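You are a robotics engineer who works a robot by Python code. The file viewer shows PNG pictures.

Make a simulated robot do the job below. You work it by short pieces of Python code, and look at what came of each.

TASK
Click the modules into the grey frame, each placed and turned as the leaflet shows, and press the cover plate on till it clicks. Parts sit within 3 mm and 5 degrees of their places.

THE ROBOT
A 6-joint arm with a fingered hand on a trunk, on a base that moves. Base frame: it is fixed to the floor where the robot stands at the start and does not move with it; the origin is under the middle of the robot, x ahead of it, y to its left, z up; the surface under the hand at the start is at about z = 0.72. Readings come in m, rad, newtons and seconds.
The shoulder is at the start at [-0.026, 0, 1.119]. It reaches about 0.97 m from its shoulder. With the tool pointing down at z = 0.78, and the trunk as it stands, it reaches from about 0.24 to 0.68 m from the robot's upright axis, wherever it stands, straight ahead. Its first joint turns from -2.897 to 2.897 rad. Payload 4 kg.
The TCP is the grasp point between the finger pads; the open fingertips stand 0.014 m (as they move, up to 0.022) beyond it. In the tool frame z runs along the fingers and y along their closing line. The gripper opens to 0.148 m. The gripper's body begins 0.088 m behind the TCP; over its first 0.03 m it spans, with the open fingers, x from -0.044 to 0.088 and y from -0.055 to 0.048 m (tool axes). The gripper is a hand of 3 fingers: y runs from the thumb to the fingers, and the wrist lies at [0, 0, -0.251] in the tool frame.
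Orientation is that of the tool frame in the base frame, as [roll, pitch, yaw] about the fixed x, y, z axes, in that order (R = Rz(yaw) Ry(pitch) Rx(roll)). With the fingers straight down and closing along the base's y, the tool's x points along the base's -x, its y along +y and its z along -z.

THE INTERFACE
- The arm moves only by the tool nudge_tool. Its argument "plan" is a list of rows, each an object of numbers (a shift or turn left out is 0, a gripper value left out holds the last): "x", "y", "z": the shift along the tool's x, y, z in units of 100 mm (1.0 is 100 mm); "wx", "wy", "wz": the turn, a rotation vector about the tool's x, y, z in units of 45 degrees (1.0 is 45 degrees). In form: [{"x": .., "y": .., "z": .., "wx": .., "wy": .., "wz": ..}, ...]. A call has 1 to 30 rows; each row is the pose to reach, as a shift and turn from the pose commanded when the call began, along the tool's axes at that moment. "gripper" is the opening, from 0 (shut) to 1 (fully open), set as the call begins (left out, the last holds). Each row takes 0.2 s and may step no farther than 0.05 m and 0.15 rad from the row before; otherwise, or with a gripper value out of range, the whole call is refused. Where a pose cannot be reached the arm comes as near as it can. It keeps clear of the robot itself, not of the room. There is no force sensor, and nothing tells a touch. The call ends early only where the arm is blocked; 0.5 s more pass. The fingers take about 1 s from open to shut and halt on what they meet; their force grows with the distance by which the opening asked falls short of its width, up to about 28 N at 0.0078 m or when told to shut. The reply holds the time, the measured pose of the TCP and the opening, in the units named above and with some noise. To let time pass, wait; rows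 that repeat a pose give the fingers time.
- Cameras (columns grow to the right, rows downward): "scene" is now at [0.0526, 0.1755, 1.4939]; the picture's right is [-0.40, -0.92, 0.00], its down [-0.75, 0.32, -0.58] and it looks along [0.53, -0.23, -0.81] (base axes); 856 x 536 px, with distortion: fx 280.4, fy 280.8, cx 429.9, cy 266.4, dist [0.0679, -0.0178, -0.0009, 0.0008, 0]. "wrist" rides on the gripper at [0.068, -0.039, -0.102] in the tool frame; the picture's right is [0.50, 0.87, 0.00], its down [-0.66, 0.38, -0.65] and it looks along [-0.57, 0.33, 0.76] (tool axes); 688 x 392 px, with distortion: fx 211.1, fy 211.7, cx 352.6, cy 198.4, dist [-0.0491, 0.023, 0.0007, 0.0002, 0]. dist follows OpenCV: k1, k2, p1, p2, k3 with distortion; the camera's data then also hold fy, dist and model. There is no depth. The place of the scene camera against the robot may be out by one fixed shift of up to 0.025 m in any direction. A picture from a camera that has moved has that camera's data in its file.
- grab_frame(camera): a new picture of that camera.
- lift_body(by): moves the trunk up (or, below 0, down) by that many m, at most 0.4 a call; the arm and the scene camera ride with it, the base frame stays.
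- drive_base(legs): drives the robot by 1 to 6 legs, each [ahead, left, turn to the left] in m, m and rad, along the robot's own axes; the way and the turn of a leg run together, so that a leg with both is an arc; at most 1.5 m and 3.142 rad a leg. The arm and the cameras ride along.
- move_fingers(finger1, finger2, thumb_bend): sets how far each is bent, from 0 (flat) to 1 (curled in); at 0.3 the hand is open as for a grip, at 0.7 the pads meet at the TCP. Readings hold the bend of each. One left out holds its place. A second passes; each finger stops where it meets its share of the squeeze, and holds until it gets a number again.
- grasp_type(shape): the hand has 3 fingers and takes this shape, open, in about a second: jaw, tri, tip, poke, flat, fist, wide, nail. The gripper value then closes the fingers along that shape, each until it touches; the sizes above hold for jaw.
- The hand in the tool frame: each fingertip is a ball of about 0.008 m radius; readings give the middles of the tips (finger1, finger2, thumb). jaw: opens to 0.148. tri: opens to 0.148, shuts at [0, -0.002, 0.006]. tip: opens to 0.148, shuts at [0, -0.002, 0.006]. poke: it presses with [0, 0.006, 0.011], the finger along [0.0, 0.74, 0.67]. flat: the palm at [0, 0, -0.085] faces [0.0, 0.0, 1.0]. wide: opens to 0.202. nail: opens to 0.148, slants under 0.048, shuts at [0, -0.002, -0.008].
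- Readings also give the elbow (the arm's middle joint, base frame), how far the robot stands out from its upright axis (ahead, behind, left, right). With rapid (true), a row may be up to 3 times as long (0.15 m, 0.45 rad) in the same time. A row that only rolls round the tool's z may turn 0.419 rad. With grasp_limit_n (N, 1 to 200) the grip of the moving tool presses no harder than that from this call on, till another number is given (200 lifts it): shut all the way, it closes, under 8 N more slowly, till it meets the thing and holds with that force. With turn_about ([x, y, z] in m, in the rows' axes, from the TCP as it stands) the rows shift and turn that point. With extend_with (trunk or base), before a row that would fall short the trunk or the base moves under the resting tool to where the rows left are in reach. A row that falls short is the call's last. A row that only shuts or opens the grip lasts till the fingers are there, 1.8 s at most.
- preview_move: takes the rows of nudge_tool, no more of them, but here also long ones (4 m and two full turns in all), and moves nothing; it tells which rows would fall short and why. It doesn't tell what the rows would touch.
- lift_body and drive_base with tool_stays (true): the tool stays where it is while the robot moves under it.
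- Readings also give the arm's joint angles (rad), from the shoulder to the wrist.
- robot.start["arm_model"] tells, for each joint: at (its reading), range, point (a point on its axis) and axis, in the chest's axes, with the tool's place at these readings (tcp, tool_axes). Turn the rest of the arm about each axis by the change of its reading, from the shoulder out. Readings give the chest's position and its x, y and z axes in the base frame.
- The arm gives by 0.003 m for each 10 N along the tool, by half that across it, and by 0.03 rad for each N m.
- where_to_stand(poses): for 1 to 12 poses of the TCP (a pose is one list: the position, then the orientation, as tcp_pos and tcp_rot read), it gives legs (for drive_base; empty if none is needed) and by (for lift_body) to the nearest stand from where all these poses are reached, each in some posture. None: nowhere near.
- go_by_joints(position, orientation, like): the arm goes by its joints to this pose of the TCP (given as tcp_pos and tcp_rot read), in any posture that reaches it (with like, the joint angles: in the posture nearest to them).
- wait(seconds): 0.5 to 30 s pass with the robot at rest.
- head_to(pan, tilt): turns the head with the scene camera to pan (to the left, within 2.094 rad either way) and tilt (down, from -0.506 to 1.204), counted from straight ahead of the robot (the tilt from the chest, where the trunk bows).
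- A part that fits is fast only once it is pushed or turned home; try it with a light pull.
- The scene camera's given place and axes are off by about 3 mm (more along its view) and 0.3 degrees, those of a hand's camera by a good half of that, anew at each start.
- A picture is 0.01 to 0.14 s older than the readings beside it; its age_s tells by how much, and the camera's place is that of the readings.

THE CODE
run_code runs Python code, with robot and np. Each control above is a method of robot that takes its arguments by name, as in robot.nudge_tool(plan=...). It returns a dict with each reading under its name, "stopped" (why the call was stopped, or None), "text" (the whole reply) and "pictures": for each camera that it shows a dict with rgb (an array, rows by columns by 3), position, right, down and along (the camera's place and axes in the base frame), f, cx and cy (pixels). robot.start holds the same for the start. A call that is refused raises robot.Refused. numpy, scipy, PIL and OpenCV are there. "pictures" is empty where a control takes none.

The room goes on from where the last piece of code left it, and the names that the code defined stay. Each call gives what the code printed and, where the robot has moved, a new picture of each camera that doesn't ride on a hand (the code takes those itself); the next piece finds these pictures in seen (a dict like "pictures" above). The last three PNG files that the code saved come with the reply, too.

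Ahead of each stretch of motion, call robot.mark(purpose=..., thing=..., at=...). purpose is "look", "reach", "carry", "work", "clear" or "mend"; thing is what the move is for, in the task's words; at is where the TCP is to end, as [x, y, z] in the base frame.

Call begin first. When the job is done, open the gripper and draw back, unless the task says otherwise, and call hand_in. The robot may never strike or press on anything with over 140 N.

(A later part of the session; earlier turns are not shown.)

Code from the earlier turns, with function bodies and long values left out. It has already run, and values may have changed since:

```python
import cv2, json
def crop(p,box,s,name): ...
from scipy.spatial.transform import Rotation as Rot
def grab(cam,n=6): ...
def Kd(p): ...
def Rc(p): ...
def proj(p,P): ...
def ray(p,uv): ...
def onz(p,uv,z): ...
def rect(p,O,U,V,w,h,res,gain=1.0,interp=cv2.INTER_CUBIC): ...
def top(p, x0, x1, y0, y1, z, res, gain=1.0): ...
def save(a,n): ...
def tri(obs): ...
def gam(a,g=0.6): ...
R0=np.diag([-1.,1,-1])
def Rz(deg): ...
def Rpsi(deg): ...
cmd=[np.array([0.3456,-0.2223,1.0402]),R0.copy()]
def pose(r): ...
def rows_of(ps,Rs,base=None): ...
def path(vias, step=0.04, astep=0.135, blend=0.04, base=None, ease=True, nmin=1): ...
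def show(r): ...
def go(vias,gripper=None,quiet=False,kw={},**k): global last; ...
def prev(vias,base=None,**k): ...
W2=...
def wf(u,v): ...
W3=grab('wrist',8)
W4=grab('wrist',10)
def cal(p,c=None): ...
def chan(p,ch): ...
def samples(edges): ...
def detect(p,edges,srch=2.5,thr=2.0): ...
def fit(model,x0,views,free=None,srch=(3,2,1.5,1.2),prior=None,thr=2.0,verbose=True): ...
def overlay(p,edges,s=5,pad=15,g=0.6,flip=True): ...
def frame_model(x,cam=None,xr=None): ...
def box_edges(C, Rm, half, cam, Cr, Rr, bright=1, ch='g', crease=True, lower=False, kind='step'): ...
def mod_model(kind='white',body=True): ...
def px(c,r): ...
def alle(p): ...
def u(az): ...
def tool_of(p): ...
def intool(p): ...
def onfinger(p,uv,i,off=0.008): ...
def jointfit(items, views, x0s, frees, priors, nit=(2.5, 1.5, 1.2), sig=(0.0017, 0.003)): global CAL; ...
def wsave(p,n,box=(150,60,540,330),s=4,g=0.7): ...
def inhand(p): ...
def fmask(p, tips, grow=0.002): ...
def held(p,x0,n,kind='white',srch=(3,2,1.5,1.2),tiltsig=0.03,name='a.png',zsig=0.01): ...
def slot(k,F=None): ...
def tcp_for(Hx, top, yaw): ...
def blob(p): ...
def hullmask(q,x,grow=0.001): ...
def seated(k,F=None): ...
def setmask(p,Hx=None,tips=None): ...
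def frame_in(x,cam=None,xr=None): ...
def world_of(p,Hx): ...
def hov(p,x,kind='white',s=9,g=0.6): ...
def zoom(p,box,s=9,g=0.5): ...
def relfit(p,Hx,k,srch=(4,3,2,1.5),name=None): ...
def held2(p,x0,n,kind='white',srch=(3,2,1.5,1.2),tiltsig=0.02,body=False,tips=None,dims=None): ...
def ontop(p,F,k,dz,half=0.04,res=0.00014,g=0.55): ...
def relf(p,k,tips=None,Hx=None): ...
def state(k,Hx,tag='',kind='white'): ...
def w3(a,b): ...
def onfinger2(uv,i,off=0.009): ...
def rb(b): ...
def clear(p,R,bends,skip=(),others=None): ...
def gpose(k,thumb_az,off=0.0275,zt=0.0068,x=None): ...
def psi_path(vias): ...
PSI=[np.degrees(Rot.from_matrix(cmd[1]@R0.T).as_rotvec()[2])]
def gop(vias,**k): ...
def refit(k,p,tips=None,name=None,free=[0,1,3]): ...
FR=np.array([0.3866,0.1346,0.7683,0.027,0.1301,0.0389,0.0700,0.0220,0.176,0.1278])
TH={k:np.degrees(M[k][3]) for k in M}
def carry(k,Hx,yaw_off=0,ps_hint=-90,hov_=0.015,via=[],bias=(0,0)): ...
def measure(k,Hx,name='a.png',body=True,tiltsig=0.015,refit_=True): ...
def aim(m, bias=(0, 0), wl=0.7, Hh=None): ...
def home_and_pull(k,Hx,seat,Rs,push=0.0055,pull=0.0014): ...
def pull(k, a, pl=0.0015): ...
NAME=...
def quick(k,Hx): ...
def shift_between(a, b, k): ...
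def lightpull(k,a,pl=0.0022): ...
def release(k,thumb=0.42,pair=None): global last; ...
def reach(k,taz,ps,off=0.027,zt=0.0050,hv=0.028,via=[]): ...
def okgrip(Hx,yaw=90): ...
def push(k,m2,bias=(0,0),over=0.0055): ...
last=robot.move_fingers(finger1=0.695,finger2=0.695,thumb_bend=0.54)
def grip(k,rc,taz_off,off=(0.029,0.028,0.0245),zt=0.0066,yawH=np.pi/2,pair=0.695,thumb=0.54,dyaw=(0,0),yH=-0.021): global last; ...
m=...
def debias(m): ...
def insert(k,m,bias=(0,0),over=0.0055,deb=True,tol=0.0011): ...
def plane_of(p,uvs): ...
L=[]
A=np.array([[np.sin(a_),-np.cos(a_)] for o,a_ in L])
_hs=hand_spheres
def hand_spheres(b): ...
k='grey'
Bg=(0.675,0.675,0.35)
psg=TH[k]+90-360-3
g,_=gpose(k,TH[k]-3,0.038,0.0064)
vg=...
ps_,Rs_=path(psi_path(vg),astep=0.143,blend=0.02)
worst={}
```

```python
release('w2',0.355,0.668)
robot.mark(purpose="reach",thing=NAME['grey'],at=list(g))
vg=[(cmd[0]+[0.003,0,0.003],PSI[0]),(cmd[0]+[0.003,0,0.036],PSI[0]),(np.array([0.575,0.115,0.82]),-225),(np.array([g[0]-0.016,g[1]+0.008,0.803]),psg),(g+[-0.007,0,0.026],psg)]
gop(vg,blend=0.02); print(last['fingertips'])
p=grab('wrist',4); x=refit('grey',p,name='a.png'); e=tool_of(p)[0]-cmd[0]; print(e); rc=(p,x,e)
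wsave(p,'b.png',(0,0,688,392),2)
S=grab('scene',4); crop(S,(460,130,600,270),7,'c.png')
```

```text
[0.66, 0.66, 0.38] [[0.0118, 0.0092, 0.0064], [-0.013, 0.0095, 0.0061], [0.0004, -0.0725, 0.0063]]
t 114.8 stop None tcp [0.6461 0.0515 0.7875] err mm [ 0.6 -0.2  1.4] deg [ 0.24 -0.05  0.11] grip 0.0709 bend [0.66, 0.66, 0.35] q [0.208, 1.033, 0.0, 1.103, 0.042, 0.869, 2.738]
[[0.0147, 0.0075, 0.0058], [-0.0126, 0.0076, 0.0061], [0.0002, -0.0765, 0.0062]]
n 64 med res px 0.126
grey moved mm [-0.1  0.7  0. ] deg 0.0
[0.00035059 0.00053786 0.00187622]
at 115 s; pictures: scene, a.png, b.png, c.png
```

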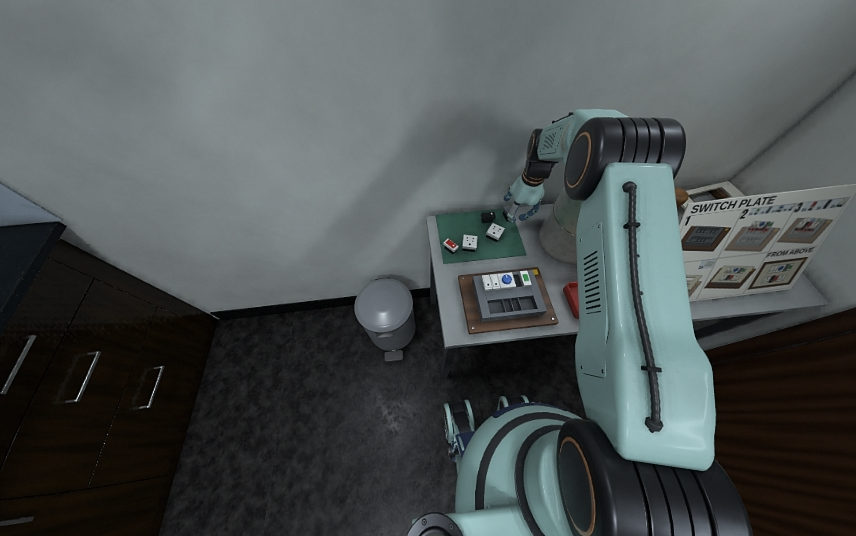

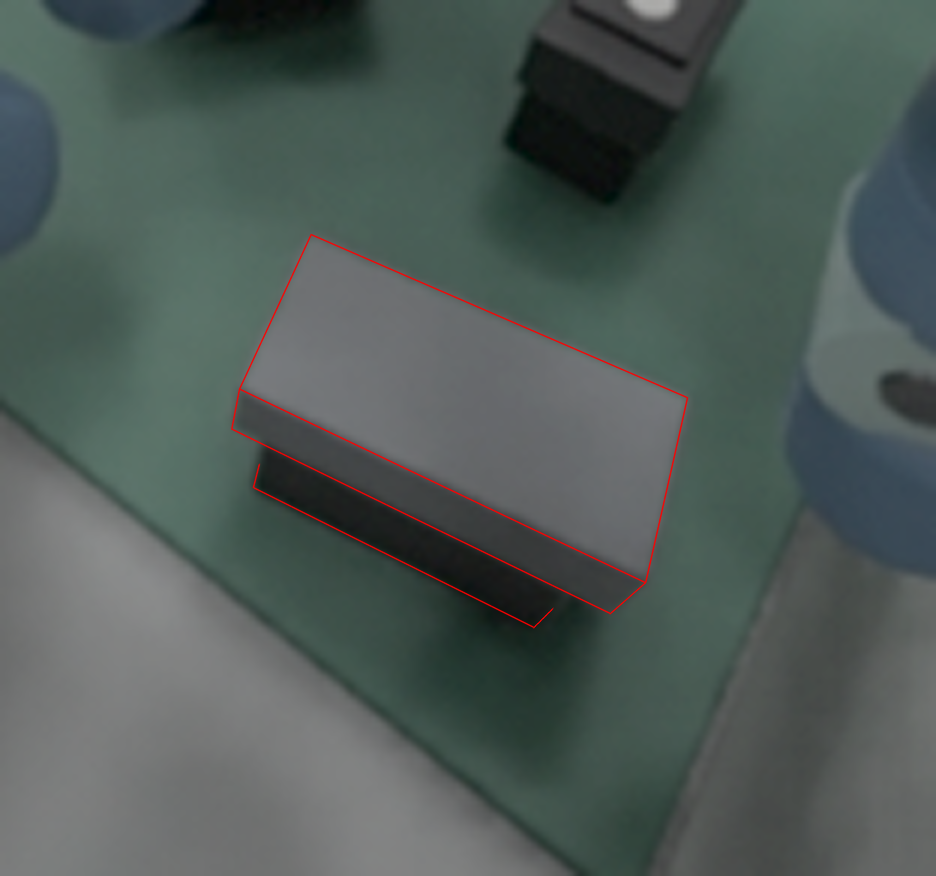

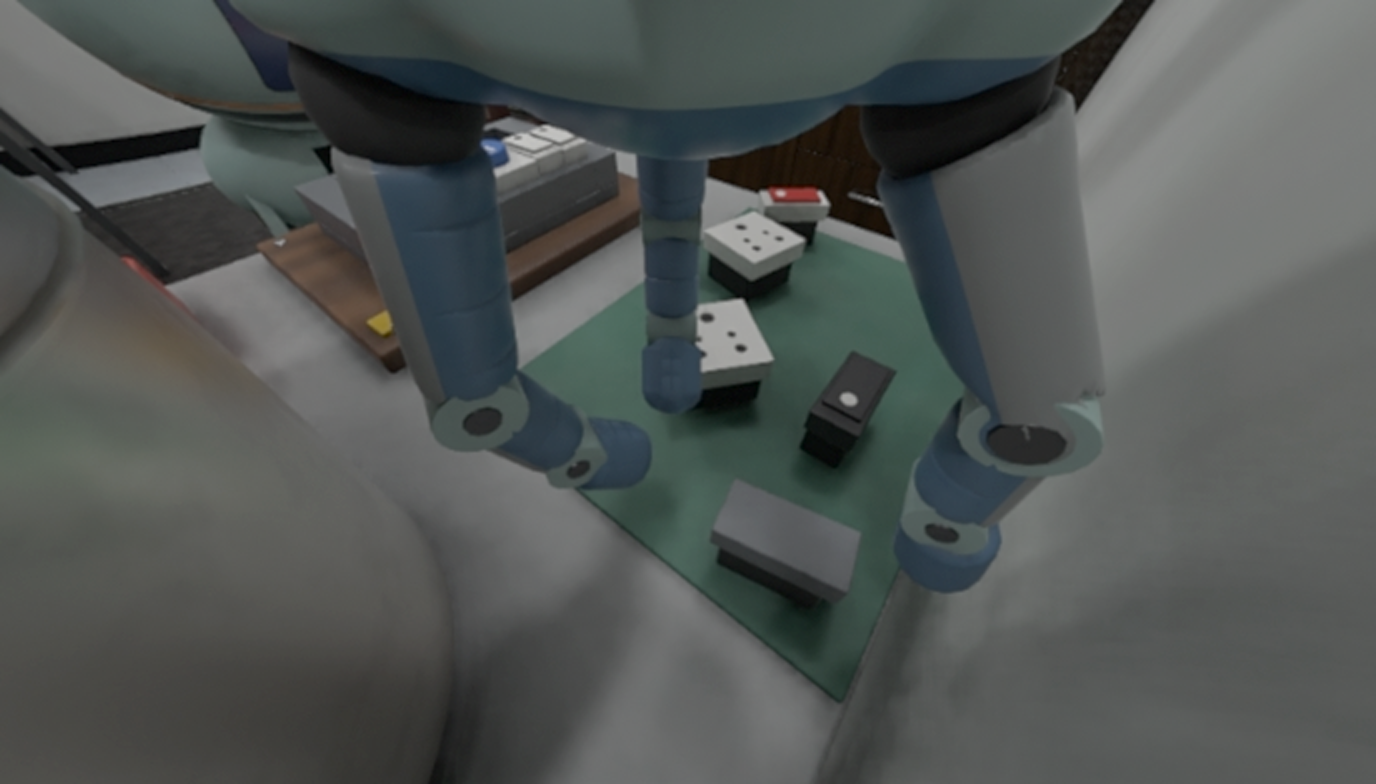

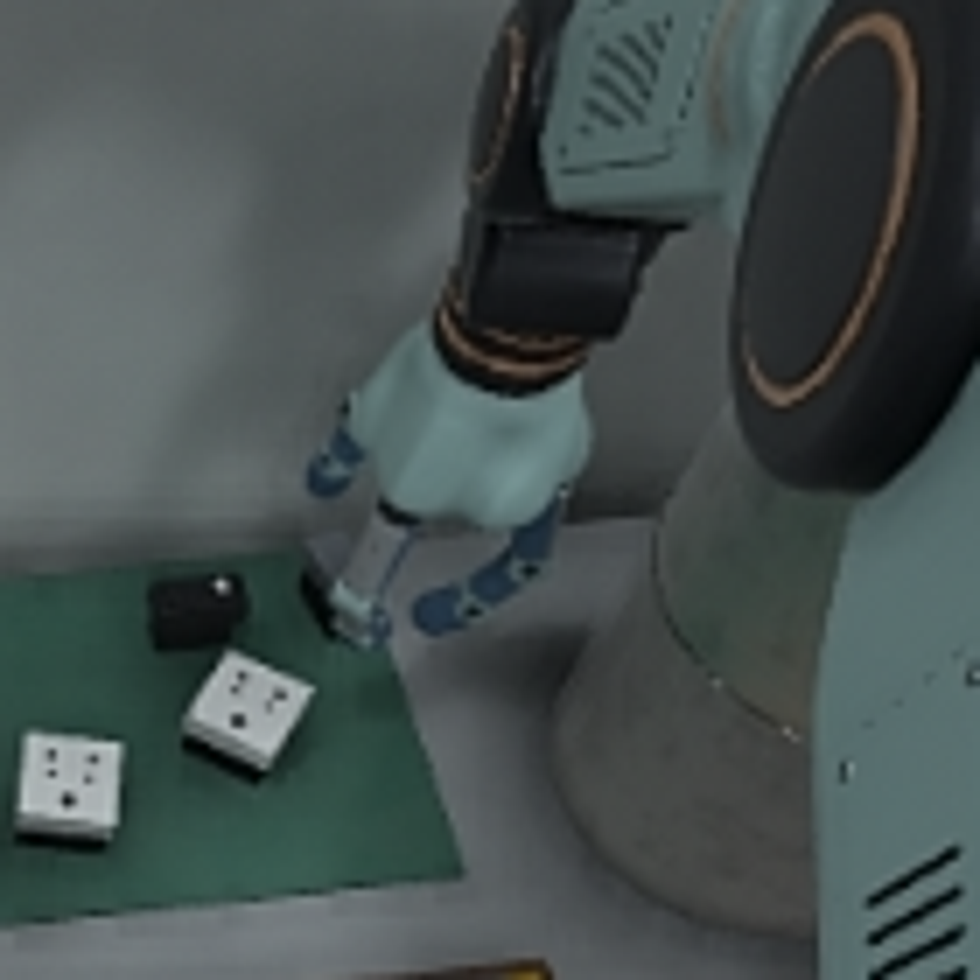

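```python
Hx=grip('grey',rc,0,off=(0.0425,0.0425,0.0425),zt=0.0052,dyaw=(-2,-1.5),thumb=0.53)
wsave(grab('wrist',2),'a.png',s=3)
```

```text
t 116.3 stop None tcp [0.6481 0.051  0.7591] err mm [0.3 1.  0.2] deg [ 0.11  0.06 -0.04] grip 0.0709 bend [0.66, 0.66, 0.35] q [0.208, 1.093, 0.0, 1.066, 0.044, 0.85, 2.709]
[0.68, 0.68, 0.52] [[0.0087, 0.0083, 0.0061], [-0.0083, 0.0083, 0.0061], [-0.0005, -0.0484, 0.0085]]
n 31 med res px 0.129
held mm [  1.3 -21.1 -11.3] yaw 91.4 tilt [-0.2 -0.1]
at 117 s; pictures: scene, b.png, a.png
```

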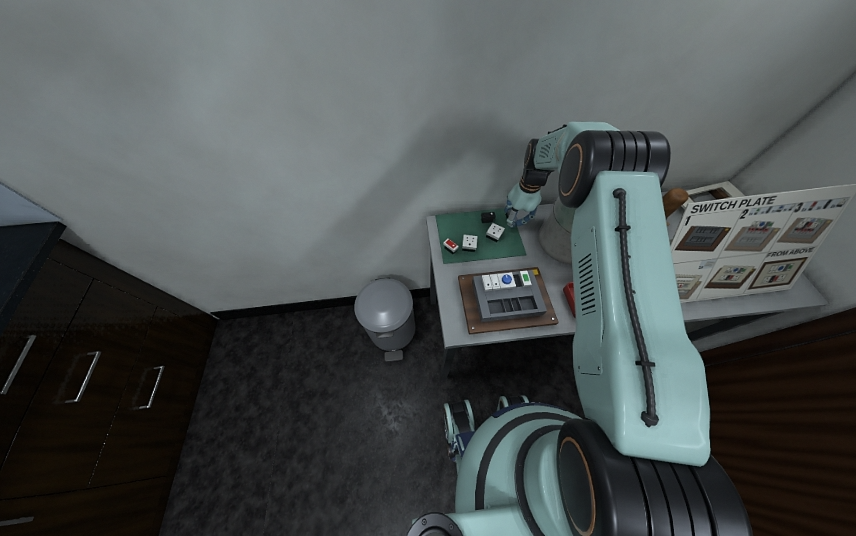

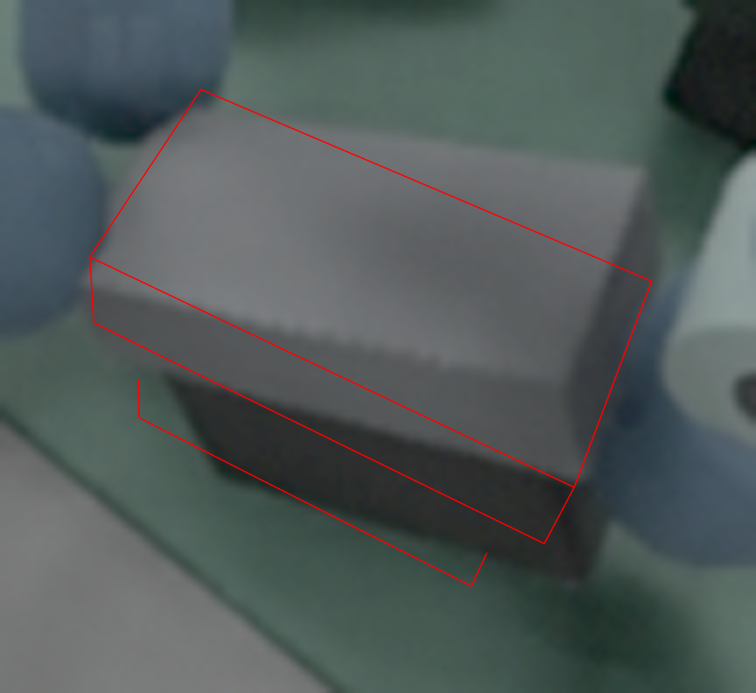

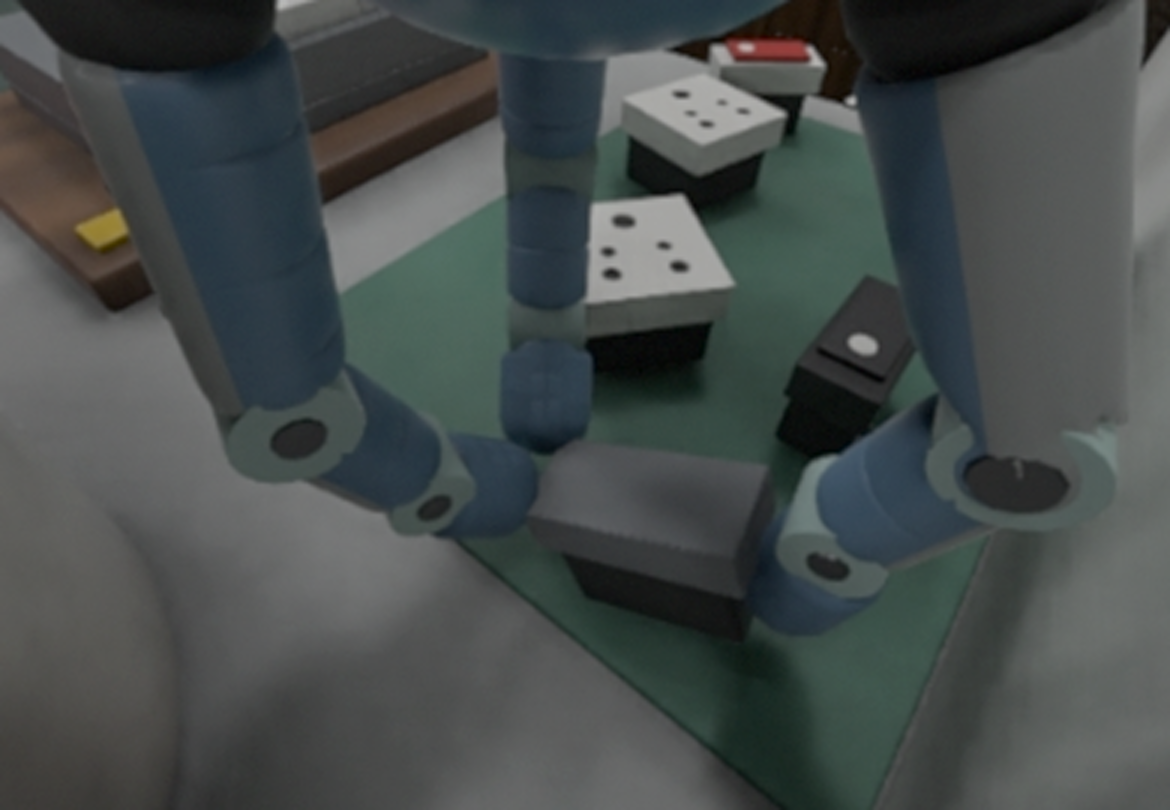

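```python
robot.mark(purpose="mend",thing=NAME['grey'],at=list(cmd[0]))
last=robot.move_fingers(thumb_bend=0.40); print(last['bend'],last['fingertips'])
p=grab('wrist',4)
Hg=held2(p,[0,-0.030,-0.0055,np.pi/2],1,'grey',body=True,srch=(7,5,3,2,1.5,1.2),tiltsig=0.01)
save(hov(p,Hg,'grey',s=7,g=0.5),'b.png'); wsave(p,'a.png',s=3)
```

```text
[0.69, 0.73, 0.41] [[0.0089, 0.005, 0.0065], [-0.0052, -0.0031, 0.0025], [-0.0003, -0.0657, 0.006]]
n 70 med res px 0.132
held mm [ -0.6 -35.2  -5.2] yaw 93.2 tilt [1.1 3.6]
at 119 s; pictures: scene, b.png, a.png
```

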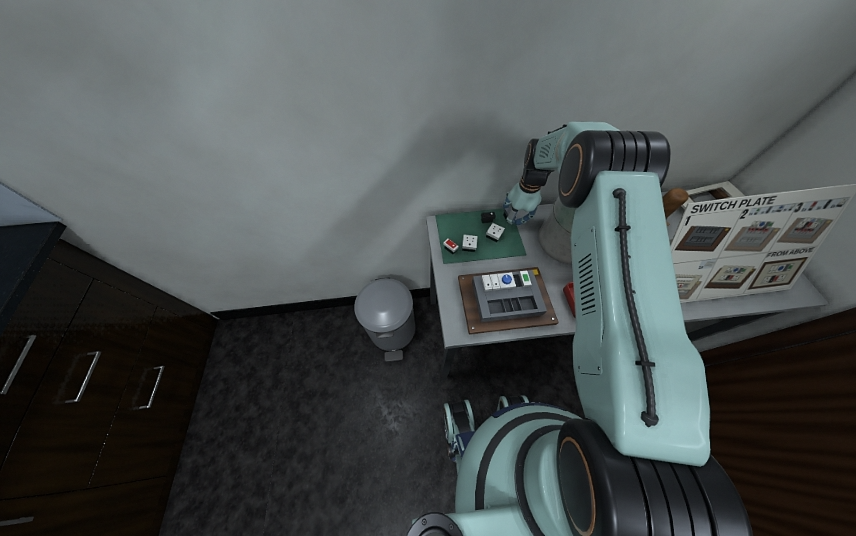

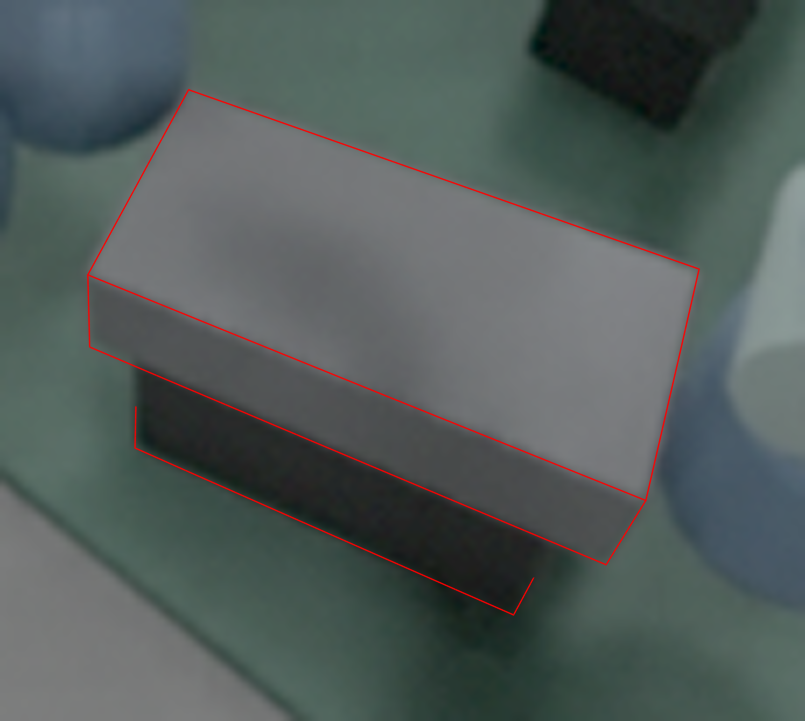

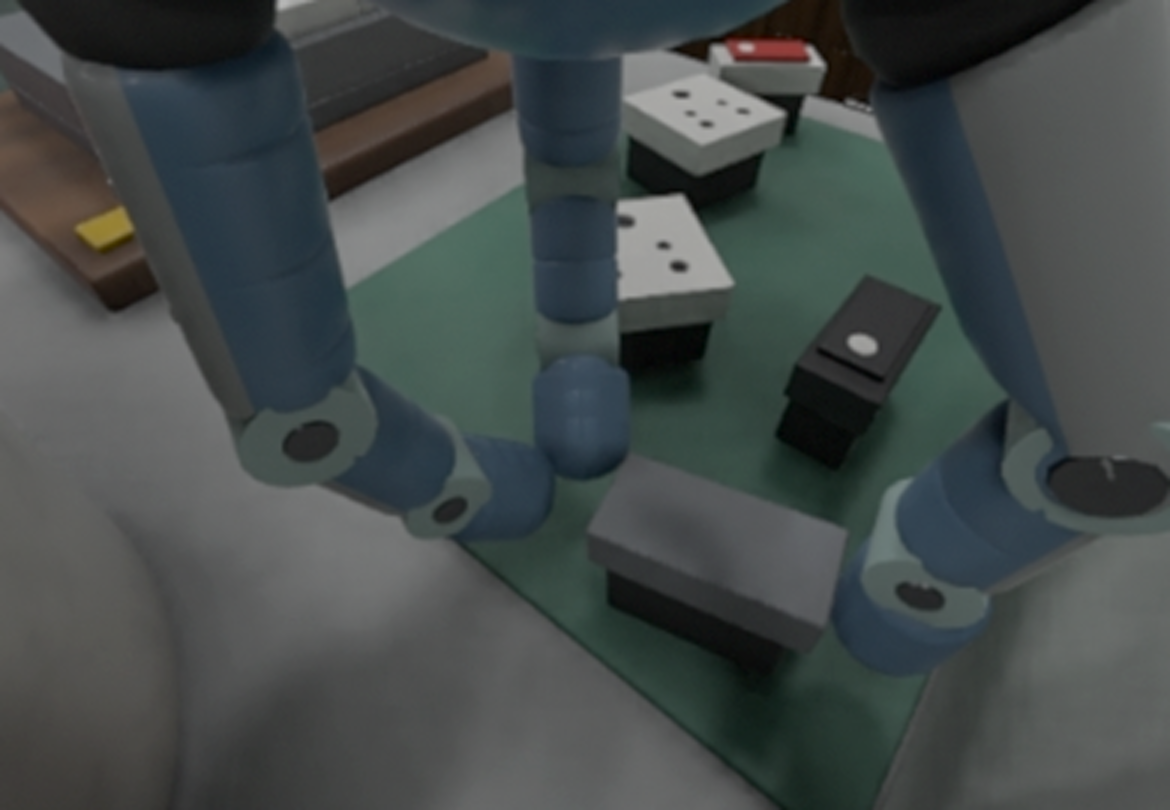

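```python
from scipy.ndimage import gaussian_filter
pa,pb=cal(rc[0]),cal(grab('wrist',8))
def wallview(q,X): return rect(q,[X-0.024*0.04,0.04,0.85],[0.024,-1,0],[0,0,-1],0.07,0.10,0.0003).astype(float).mean(2)
res=[]
for X in np.arange(0.730,0.765,0.002):
    A_,B_=wallview(pa,X),wallview(pb,X); ok=cv2.erode(((A_>20)&(B_>20)).astype(np.uint8),np.ones((41,41)))>0
    hp=lambda I:gaussian_filter(I,1.5)-gaussian_filter(I,7)
    a_,b_=hp(A_)[ok],hp(B_)[ok]; a_=np.clip(a_,-1,1); b_=np.clip(b_,-1,1)
    res.append((round(X,3),round(float(np.corrcoef(a_,b_)[0,1]),2)))
print(res)
hp=lambda I:np.clip(128+60*(gaussian_filter(I,1.0)-gaussian_filter(I,9)),0,255).astype(np.uint8)
save(cv2.resize(np.hstack([hp(wallview(pa,0.744)),hp(wallview(pb,0.744))]),None,fx=2.5,fy=2.5),'a.png')
```

```text
numpy/lib/_function_base_impl.py:571: RuntimeWarning: Mean of empty slice.
  avg = a.mean(axis, **keepdims_kw)
numpy/_core/_methods.py:136: RuntimeWarning: invalid value encountered in divide
  ret = um.true_divide(
numpy/lib/_function_base_impl.py:3057: RuntimeWarning: Degrees of freedom <= 0 for slice
  c = cov(x, y, rowvar, dtype=dtype)
numpy/lib/_function_base_impl.py:2914: RuntimeWarning: divide by zero encountered in divide
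  c *= np.true_divide(1, fact)
numpy/lib/_function_base_impl.py:2914: RuntimeWarning: invalid value encountered in multiply
  c *= np.true_divide(1, fact)
[(np.float64(0.73), -0.06), (np.float64(0.732), -0.0), (np.float64(0.734), 0.09), (np.float64(0.736), 0.08), (np.float64(0.738), 0.06), (np.float64(0.74), 0.1), (np.float64(0.742), -0.01), (np.float64(0.744), 0.1), (np.float64(0.746), -0.04), (np.float64(0.748), 0.06), (np.float64(0.75), 0.37), (np.float64(0.752), 0.27), (np.float64(0.754), 0.17), (np.float64(0.756), 0.36), (np.float64(0.758), nan), (np.float64(0.76), nan), (np.float64(0.762), nan), (np.float64(0.764), nan)]
at 119 s; pictures: a.png
```

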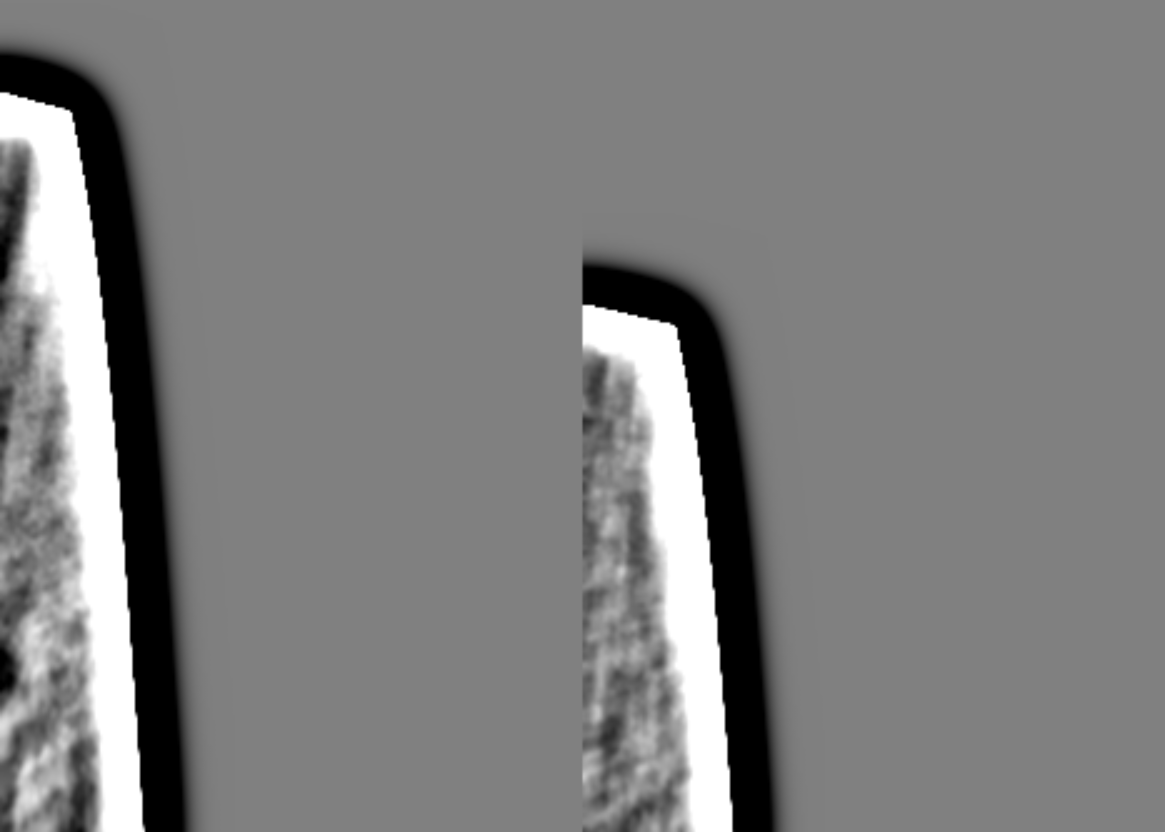

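```python
def wv(q,X,m):
    O=[X-0.024*(0.30-0.06),0.30,0.88]
    I=rect(q,O,[0.024,-1,0],[0,0,-1],0.27,0.155,0.0006).astype(float).mean(2)
    mm_=dict(q); mm_['rgb']=np.repeat(((~m)*255).astype(np.uint8)[...,None],3,2)
    return I,rect(mm_,O,[0.024,-1,0],[0,0,-1],0.27,0.155,0.0006,interp=cv2.INTER_NEAREST)[...,0]>128
ma=fmask(rc[0],[[0.0147,0.0075,0.0058],[-0.0126,0.0076,0.0061],[0.0002,-0.0765,0.0062]],0.004); mb=fmask(pb,last['fingertips'],0.004)
for m_ in(ma,mb): m_[300:,120:]=True
def hp(I,ok,s1=1.5,s2=8):
    g=lambda s:gaussian_filter(I*ok,s)/np.maximum(gaussian_filter(ok*1.,s),1e-3); return g(s1)-g(s2)
res=[]
for X in np.arange(0.728,0.772,0.002):
    (A_,oa),(B_,ob)=wv(pa,X,ma),wv(pb,X,mb); ok=cv2.erode((oa&ob).astype(np.uint8),np.ones((15,15)))>0
    a_,b_=np.clip(hp(A_,oa)[ok],-1,1),np.clip(hp(B_,ob)[ok],-1,1)
    res.append((round(float(X),3),round(float(np.corrcoef(a_,b_)[0,1]),2)))
print(res)
X=max(res,key=lambda t:t[1])[0]; (A_,oa),(B_,ob)=wv(pa,X,ma),wv(pb,X,mb)
save(cv2.resize(np.clip(128+60*np.vstack([hp(A_,oa)*oa,hp(B_,ob)*ob]),0,255).astype(np.uint8),None,fx=2,fy=2),'a.png')
```

```text
[(0.728, 0.31), (0.73, 0.25), (0.732, 0.16), (0.734, 0.15), (0.736, 0.13), (0.738, 0.16), (0.74, 0.19), (0.742, 0.19), (0.744, 0.22), (0.746, 0.25), (0.748, 0.25), (0.75, 0.27), (0.752, 0.28), (0.754, 0.27), (0.756, 0.25), (0.758, 0.22), (0.76, 0.2), (0.762, 0.2), (0.764, 0.21), (0.766, 0.2), (0.768, 0.2), (0.77, 0.2), (0.772, 0.19)]
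at 119 s; pictures: a.png
```

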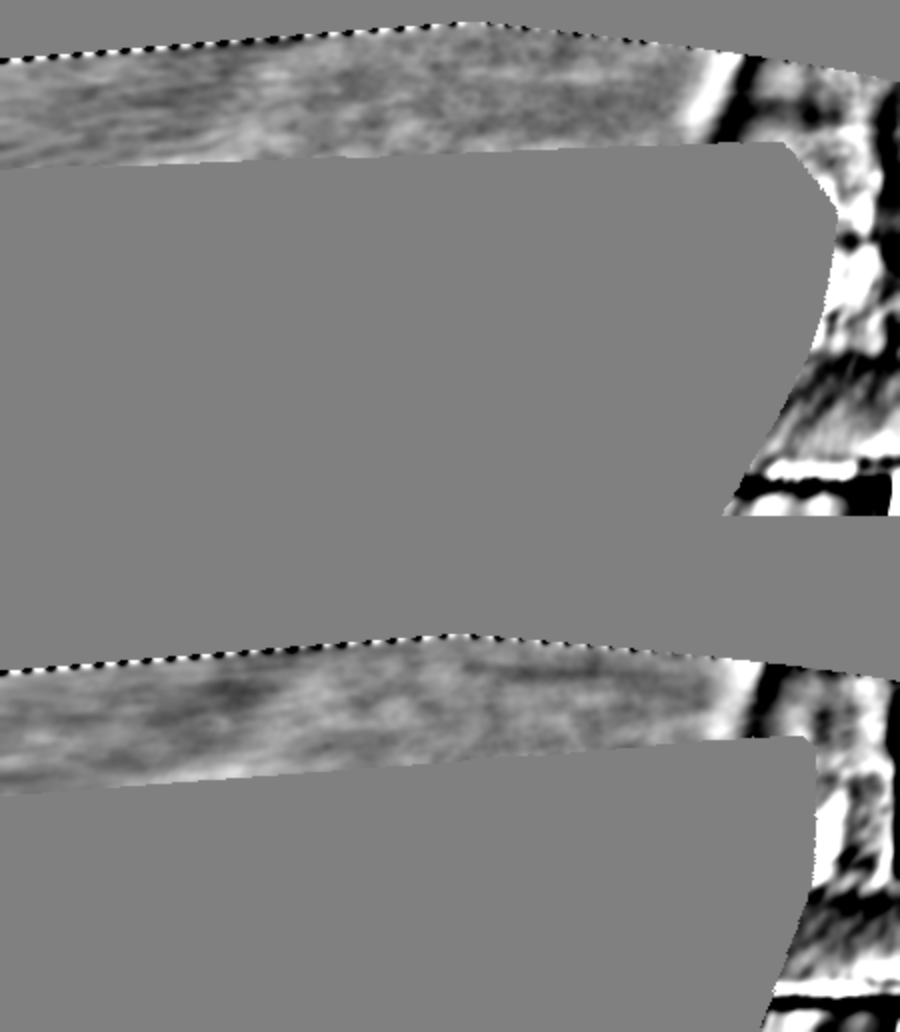

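```python
last=robot.move_fingers(finger1=0.68,finger2=0.68); print(last['fingertips'])
Hw=cmd[1]@R0.T
tgt=cmd[0]+Hw@np.array([-0.0003,-0.0105,0])+[0,0,0.0010]
r=gop([(tgt,PSI[0])],step=0.003)
p=grab('wrist',3); Hg=held2(p,[0,-0.025,-0.006,np.radians(93)],1,'grey',body=True,srch=(5,3,2,1.5,1.2),tiltsig=0.01)
if np.abs(np.array(r['tcp_pos'])-cmd[0])[0]<0.002 and Hg[1]>-0.0285:
    last=robot.move_fingers(finger1=0.695,finger2=0.695,thumb_bend=0.54); print(last['bend'],last['fingertips'])
    p=grab('wrist',4); Hx=held2(p,[0,-0.021,-0.0065,np.pi/2],1,'grey',body=True,srch=(5,3,2,1.5,1.2),tiltsig=0.02)
    save(hov(p,Hx,'grey',s=7,g=0.5),'b.png')
```

```text
[[0.0098, 0.0058, 0.0061], [-0.01, 0.0055, 0.0048], [-0.0004, -0.0648, 0.0056]]
t 121.0 stop None tcp [0.6569 0.0508 0.7608] err mm [-1.3 -1.   0.9] deg [ 0.11  0.06 -0.04] grip 0.0565 bend [0.68, 0.69, 0.41] q [0.202, 1.122, 0.0, 0.995, 0.04, 0.892, 2.717]
n 71 med res px 0.105
held mm [  0.3 -25.6  -7.2] yaw 92.5 tilt [0.9 0.7]
[0.68, 0.67, 0.5] [[0.0101, 0.0079, 0.0069], [-0.0092, 0.0097, 0.0063], [0.0006, -0.046, 0.0066]]
n 63 med res px 0.159
held mm [  0.8 -19.6  -7.7] yaw 92.2 tilt [1.  1.7]
at 122 s; pictures: scene, b.png
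```

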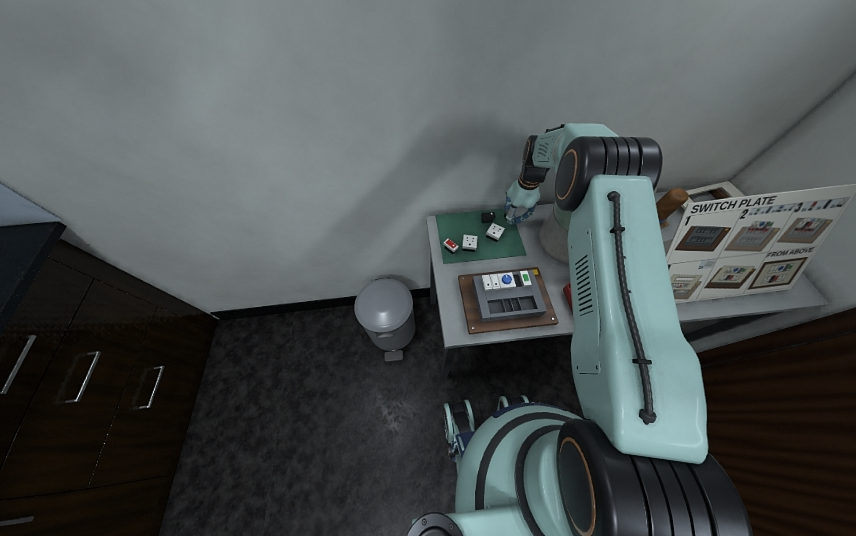

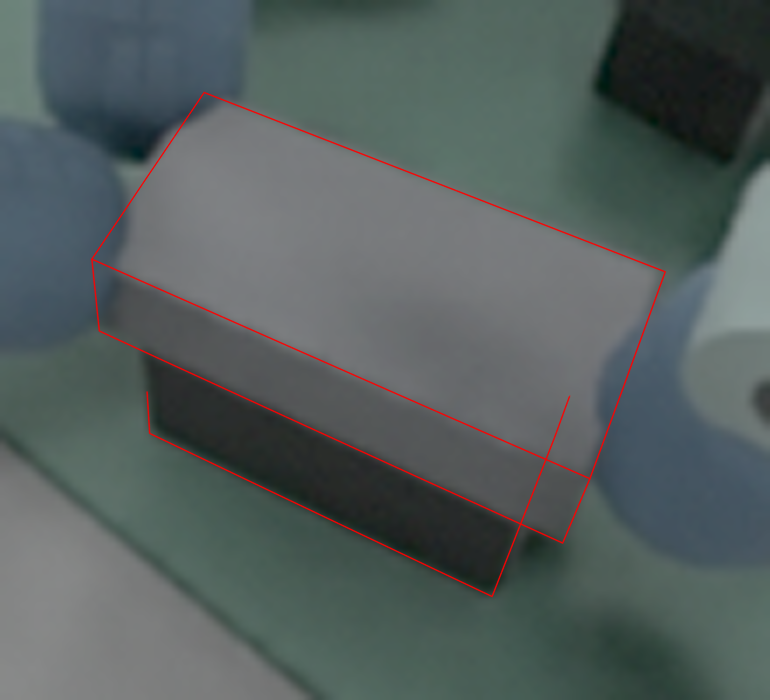

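```python
def pathclear(v,bends,skip,first=2,**k):
    ps_,Rs_=path(psi_path(v),step=0.015,astep=0.06,blend=k.get('blend',0.025)); worst={}
    for p_,R_ in zip(ps_[first:],Rs_[first:]):
        for kk,val in clear(p_,R_,bends,skip).items(): worst[kk]=min(worst.get(kk,99),float(val))
    return worst
def carry_v(k,Hx,yaw_off=0,ps_hint=-90,hov_=0.015,via=[],bias=(0,0),lift=(0,0)):
    t=np.degrees(FR[3]); top_=slot(k)+[bias[0],bias[1],0.0308+hov_]
    ps=t+yaw_off-np.degrees(Hx[3]); ps=(ps-ps_hint+180)%360-180+ps_hint
    p=top_-Rz(ps)@Hx[:3]; z=p[2]+0.016
    return [(np.array([cmd[0][0]+lift[0],cmd[0][1]+lift[1],max(z-0.02,cmd[0][2])]),PSI[0])]+[(np.array([a_[0],a_[1],z]),a_[2]) for a_ in via]+[(np.array([p[0],p[1],z]),ps),(p,ps)]
k='grey'; Hgrip=Hx.copy()
v=carry_v(k,Hx,180,-270,0.017,via=[(0.60,0.115,-263),(0.48,0.128,-268)],lift=(-0.012,0.008))
print(pathclear(v,(0.68,0.68,0.51),['grey'],first=3))
r=prev(psi_path(v))
if 'every row' in r['text']:
    robot.mark(purpose="carry",thing=NAME[k],at=list(v[-1][0]-[0,0,0.036]))
    gop(v,step=0.035,blend=0.025)
    m=measure(k,Hx,tiltsig=0.005)
```

```text
{'wall': 6.9, 'in_dim': 24.0, 'in_green': 24.1}
10 every row is in reach
fingertips at the last pose, as now bent (base frame): [[0.395, 0.093, 0.817], [0.394, 0.111, 0.817], [0.45, 0.102, 0.817]]
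t 125.0 stop None tcp [0.4026 0.1019 0.8248] err mm [-0.3 -0.1  1. ] deg [-0.11  0.09 -0.15] grip 0.041 bend [0.68, 0.67, 0.5] q [0.211, 0.522, 0.0, 2.18, 0.093, 0.307, 2.857]
n 62 med res px 0.106
held mm [  1.2 -19.8  -8.4] yaw 91.8 tilt [1.2 1.6]
n 77 med res px 0.118
frame [0.3864 0.1352 0.7675] [ 1.73 -0.14  0.05] seat - module mm [  1.5   0.9 -35.4] dyaw 0.6
top err [  1.5   0.9 -35.3] bottom err [0.6 1.6] lean deg [-1.7  1.2] hand over frame 55.8 cmd 55.5
at 125 s; pictures: scene, a.png
```

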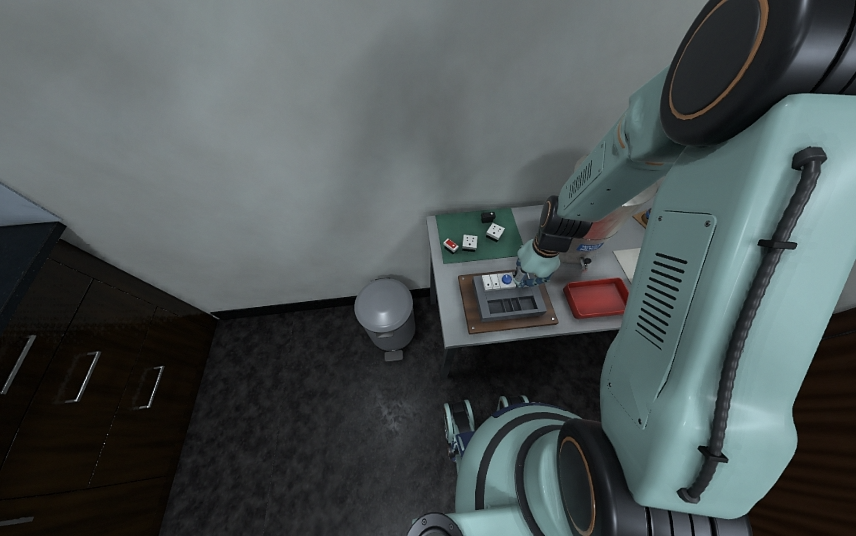

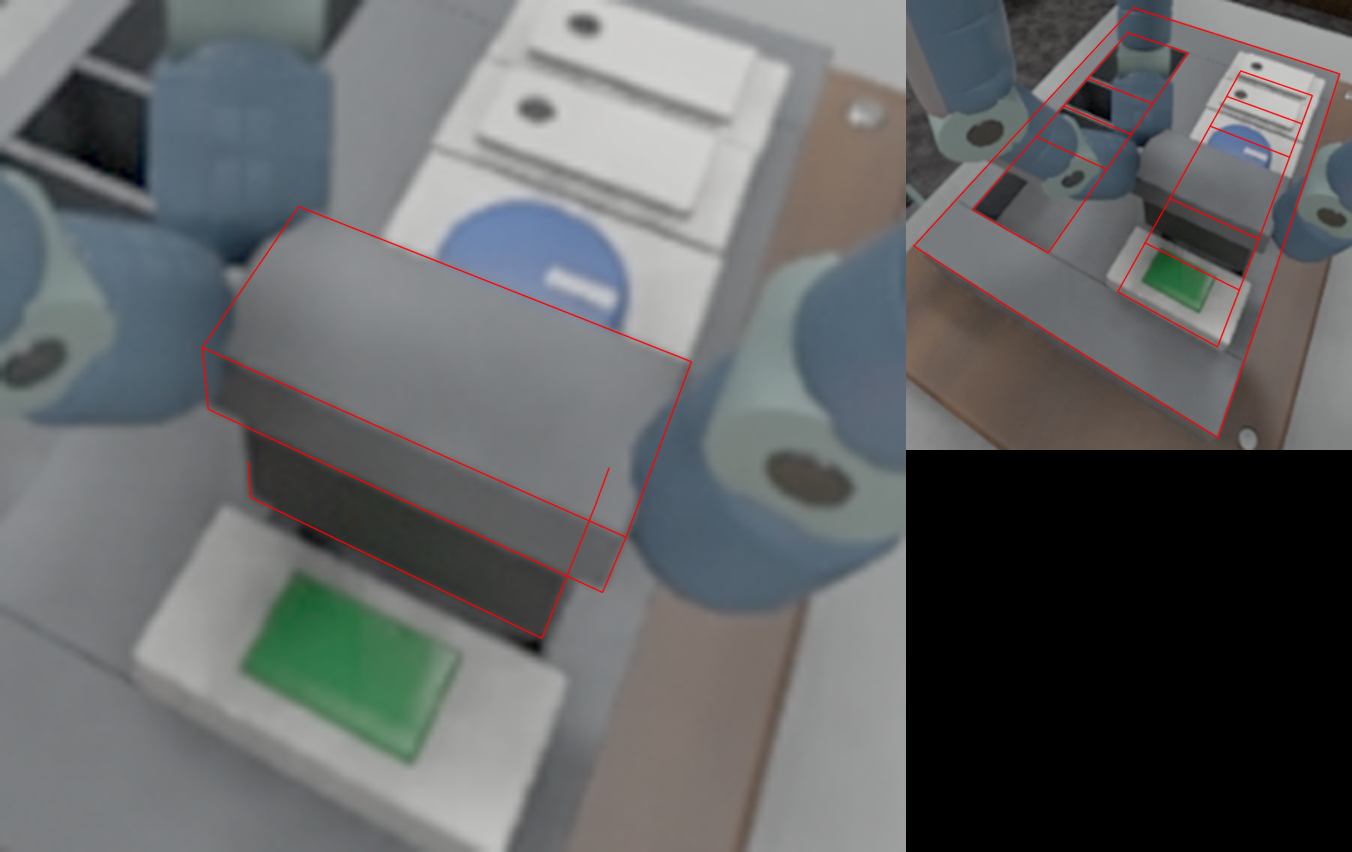

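```python
def debias(m,rb_=0.0,pb_=1.2):
    p,Hm,F,d,dy,nrm=m; Hm=Hm.copy(); Hm[11]-=np.radians(pb_); Hm[10]-=np.radians(rb_)
    Hw=tool_of(p)[1]@R0.T; n=Rot.from_rotvec([F[10],F[11],0]).as_matrix().T@(Hw@Rot.from_euler('xyz',[Hm[10],Hm[11],Hm[3]]).as_matrix())[:,2]
    return p,Hm,F,d,dy,n
md=debias(m,0.9,0.8); bias=np.array([0,0.0002])
seat,Rs=aim(md,bias,wl=0.7)
go([(seat+[0,0,0.030],Rs),(seat+[0,0,0.0215],Rs)],step=0.006,blend=0.002,quiet=True)
m2=measure(k,md[1],refit_=False)
if np.abs(m2[3][:2]+bias).max()<0.0011:
    xy=cmd[0][:2]+m2[3][:2]+m2[5][:2]*0.012+bias
    go([(np.r_[xy,cmd[0][2]-0.0015],cmd[1]),(np.r_[xy,cmd[0][2]-0.0145],cmd[1])],step=0.005,blend=0)
    m3=measure(k,md[1],refit_=False,name='b.png')
```

```text
n 82 med res px 0.099
frame [0.3872 0.1336 0.7675] [1.65 0.04 0.  ] seat - module mm [  0.1  -0.9 -20.6] dyaw 0.1
top err [  0.1  -0.9 -20.7] bottom err [-0.  -0.7] lean deg [-0.3  0.4] hand over frame 41.2 cmd 41.7
t 127.1 stop None tcp [0.4036 0.1031 0.7985] err mm [-0.8  0.8  3. ] deg [-0.24 -0.03 -0.14] grip 0.041 bend [0.68, 0.68, 0.5] q [0.204, 0.595, 0.0, 2.152, 0.099, 0.271, 2.845]
n 79 med res px 0.103
frame [0.3879 0.1331 0.7695] [1.64 0.12 0.08] seat - module mm [-0.3 -0.7 -9.3] dyaw 0.0
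top err [-0.3 -0.7 -9.4] bottom err [-0.5 -0.4] lean deg [-0.4  0.4] hand over frame 29.8 cmd 27.2
at 127 s; pictures: scene, a.png, b.png
```

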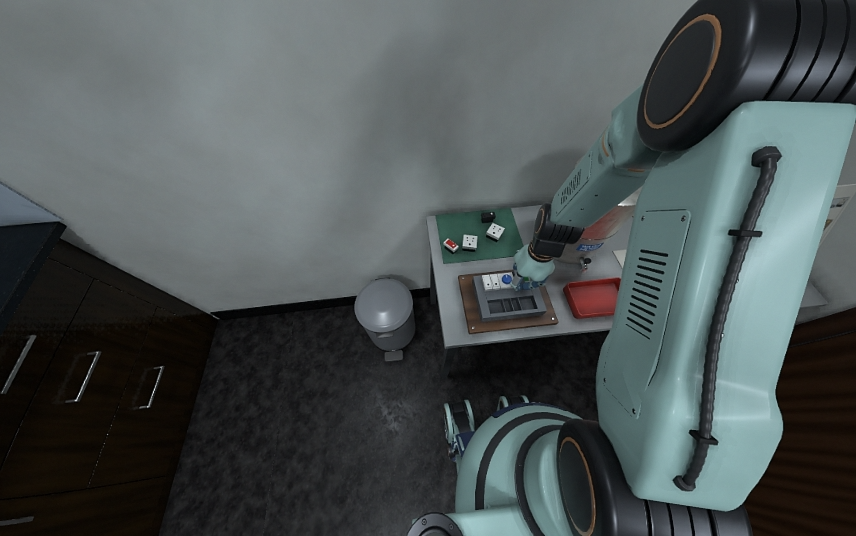

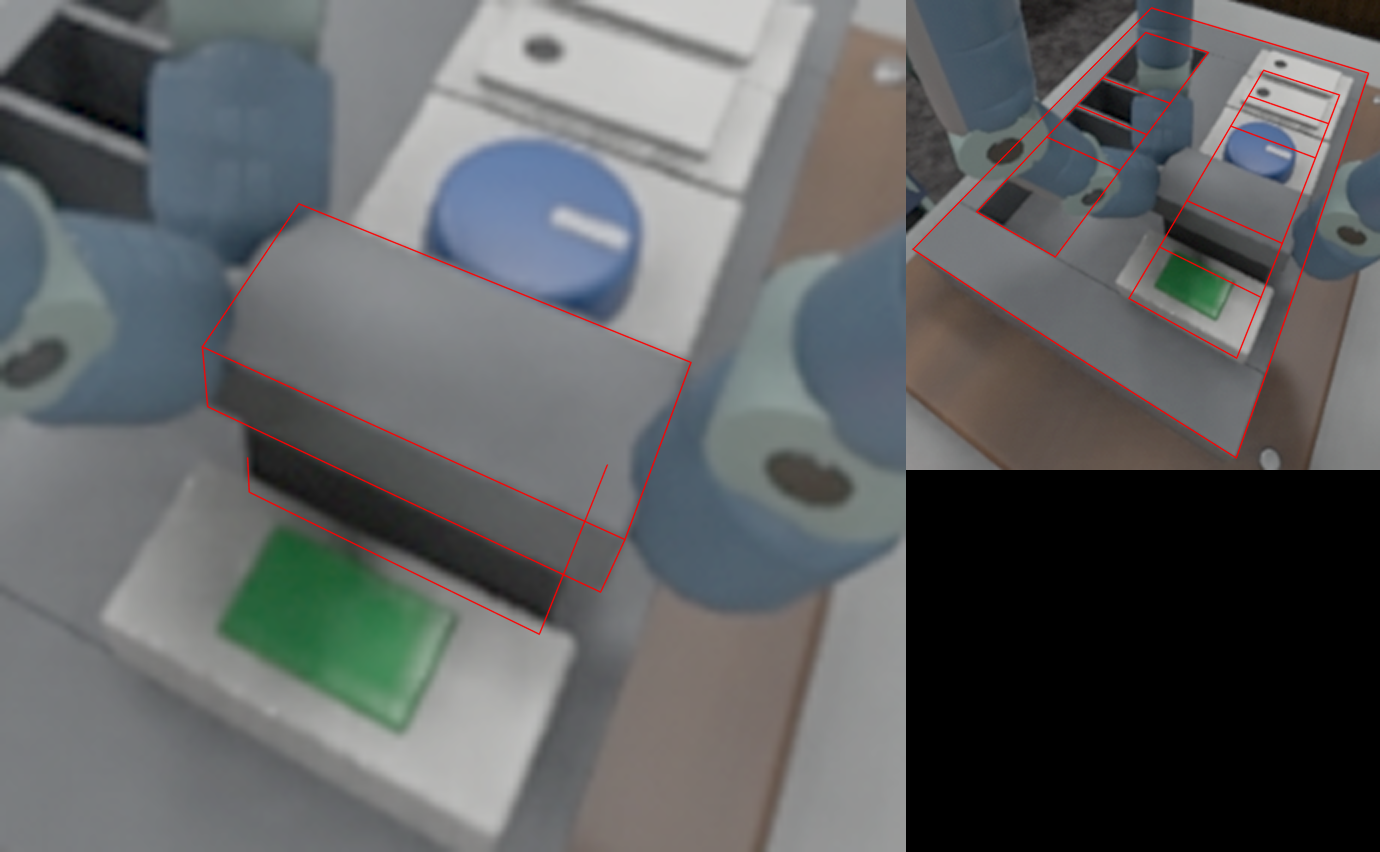

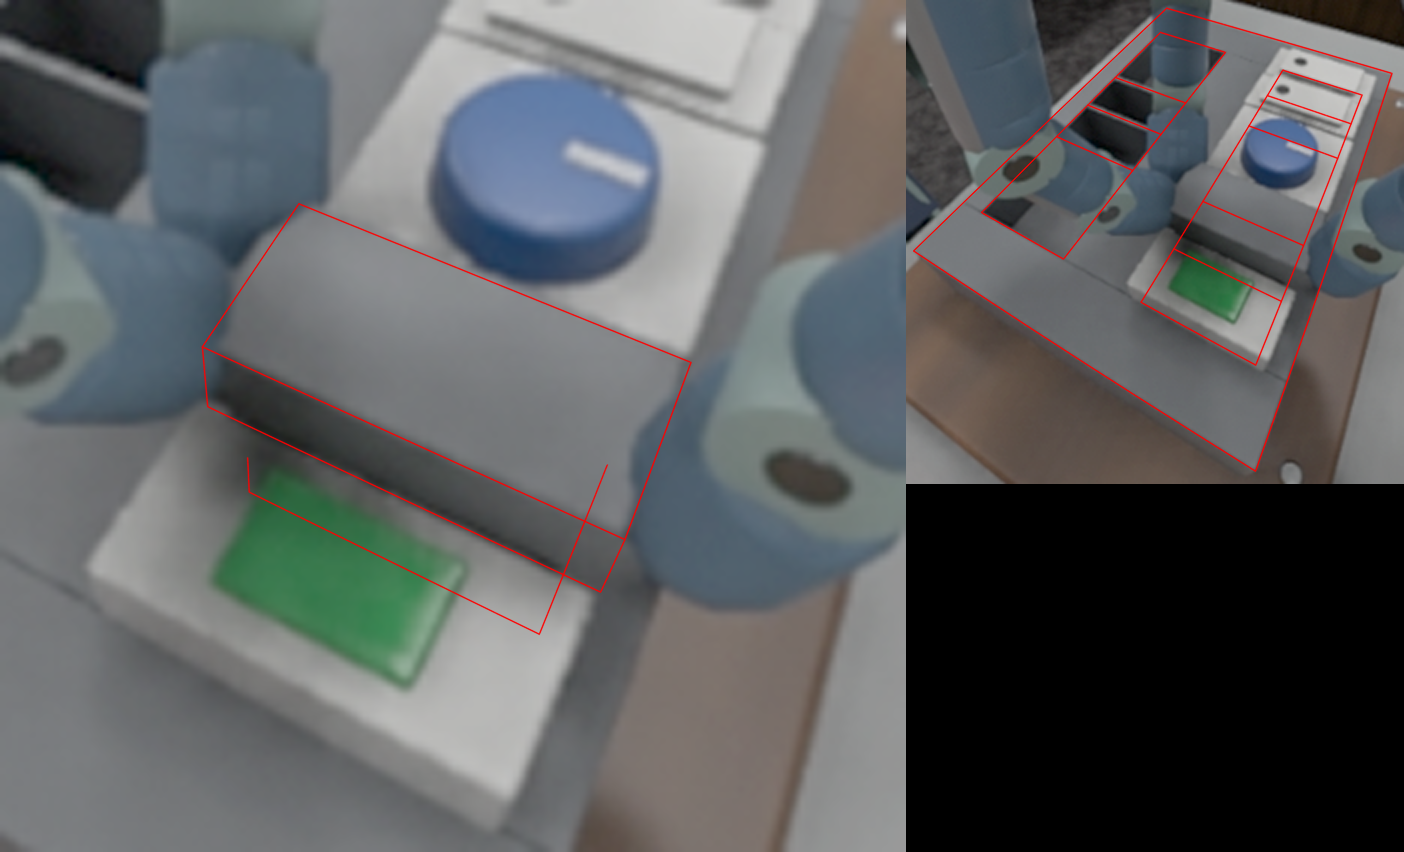

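```python
c0=cmd[0].copy(); sh=np.array([-0.0002,-0.0008,0])
go([(c0+[0,0,0.0036],cmd[1]),(c0+sh+[0,0,0.0040],cmd[1]),(c0+sh+[0,0,0.0030],cmd[1]),(c0+sh-[0,0,0.0005],cmd[1])],step=0.002,blend=0)
m3=measure(k,md[1],refit_=False,name='b.png')
save(ontop(m3[0],m3[2],k,0.0112),'a.png')
```

```text
t 128.6 stop None tcp [0.4032 0.1022 0.7953] err mm [-1.   0.7  0.3] deg [-0.13 -0.04 -0.14] grip 0.041 bend [0.68, 0.67, 0.5] q [0.206, 0.6, 0.0, 2.152, 0.105, 0.265, 2.84]
n 81 med res px 0.104
frame [0.3884 0.1352 0.7693] [ 1.62  0.13 -0.  ] seat - module mm [ 0.  -0.3 -6.8] dyaw 0.1
top err [ 0.  -0.3 -6.9] bottom err [-0.2 -0.1] lean deg [-0.3  0.4] hand over frame 27.4 cmd 26.7
at 129 s; pictures: scene, b.png, a.png
```

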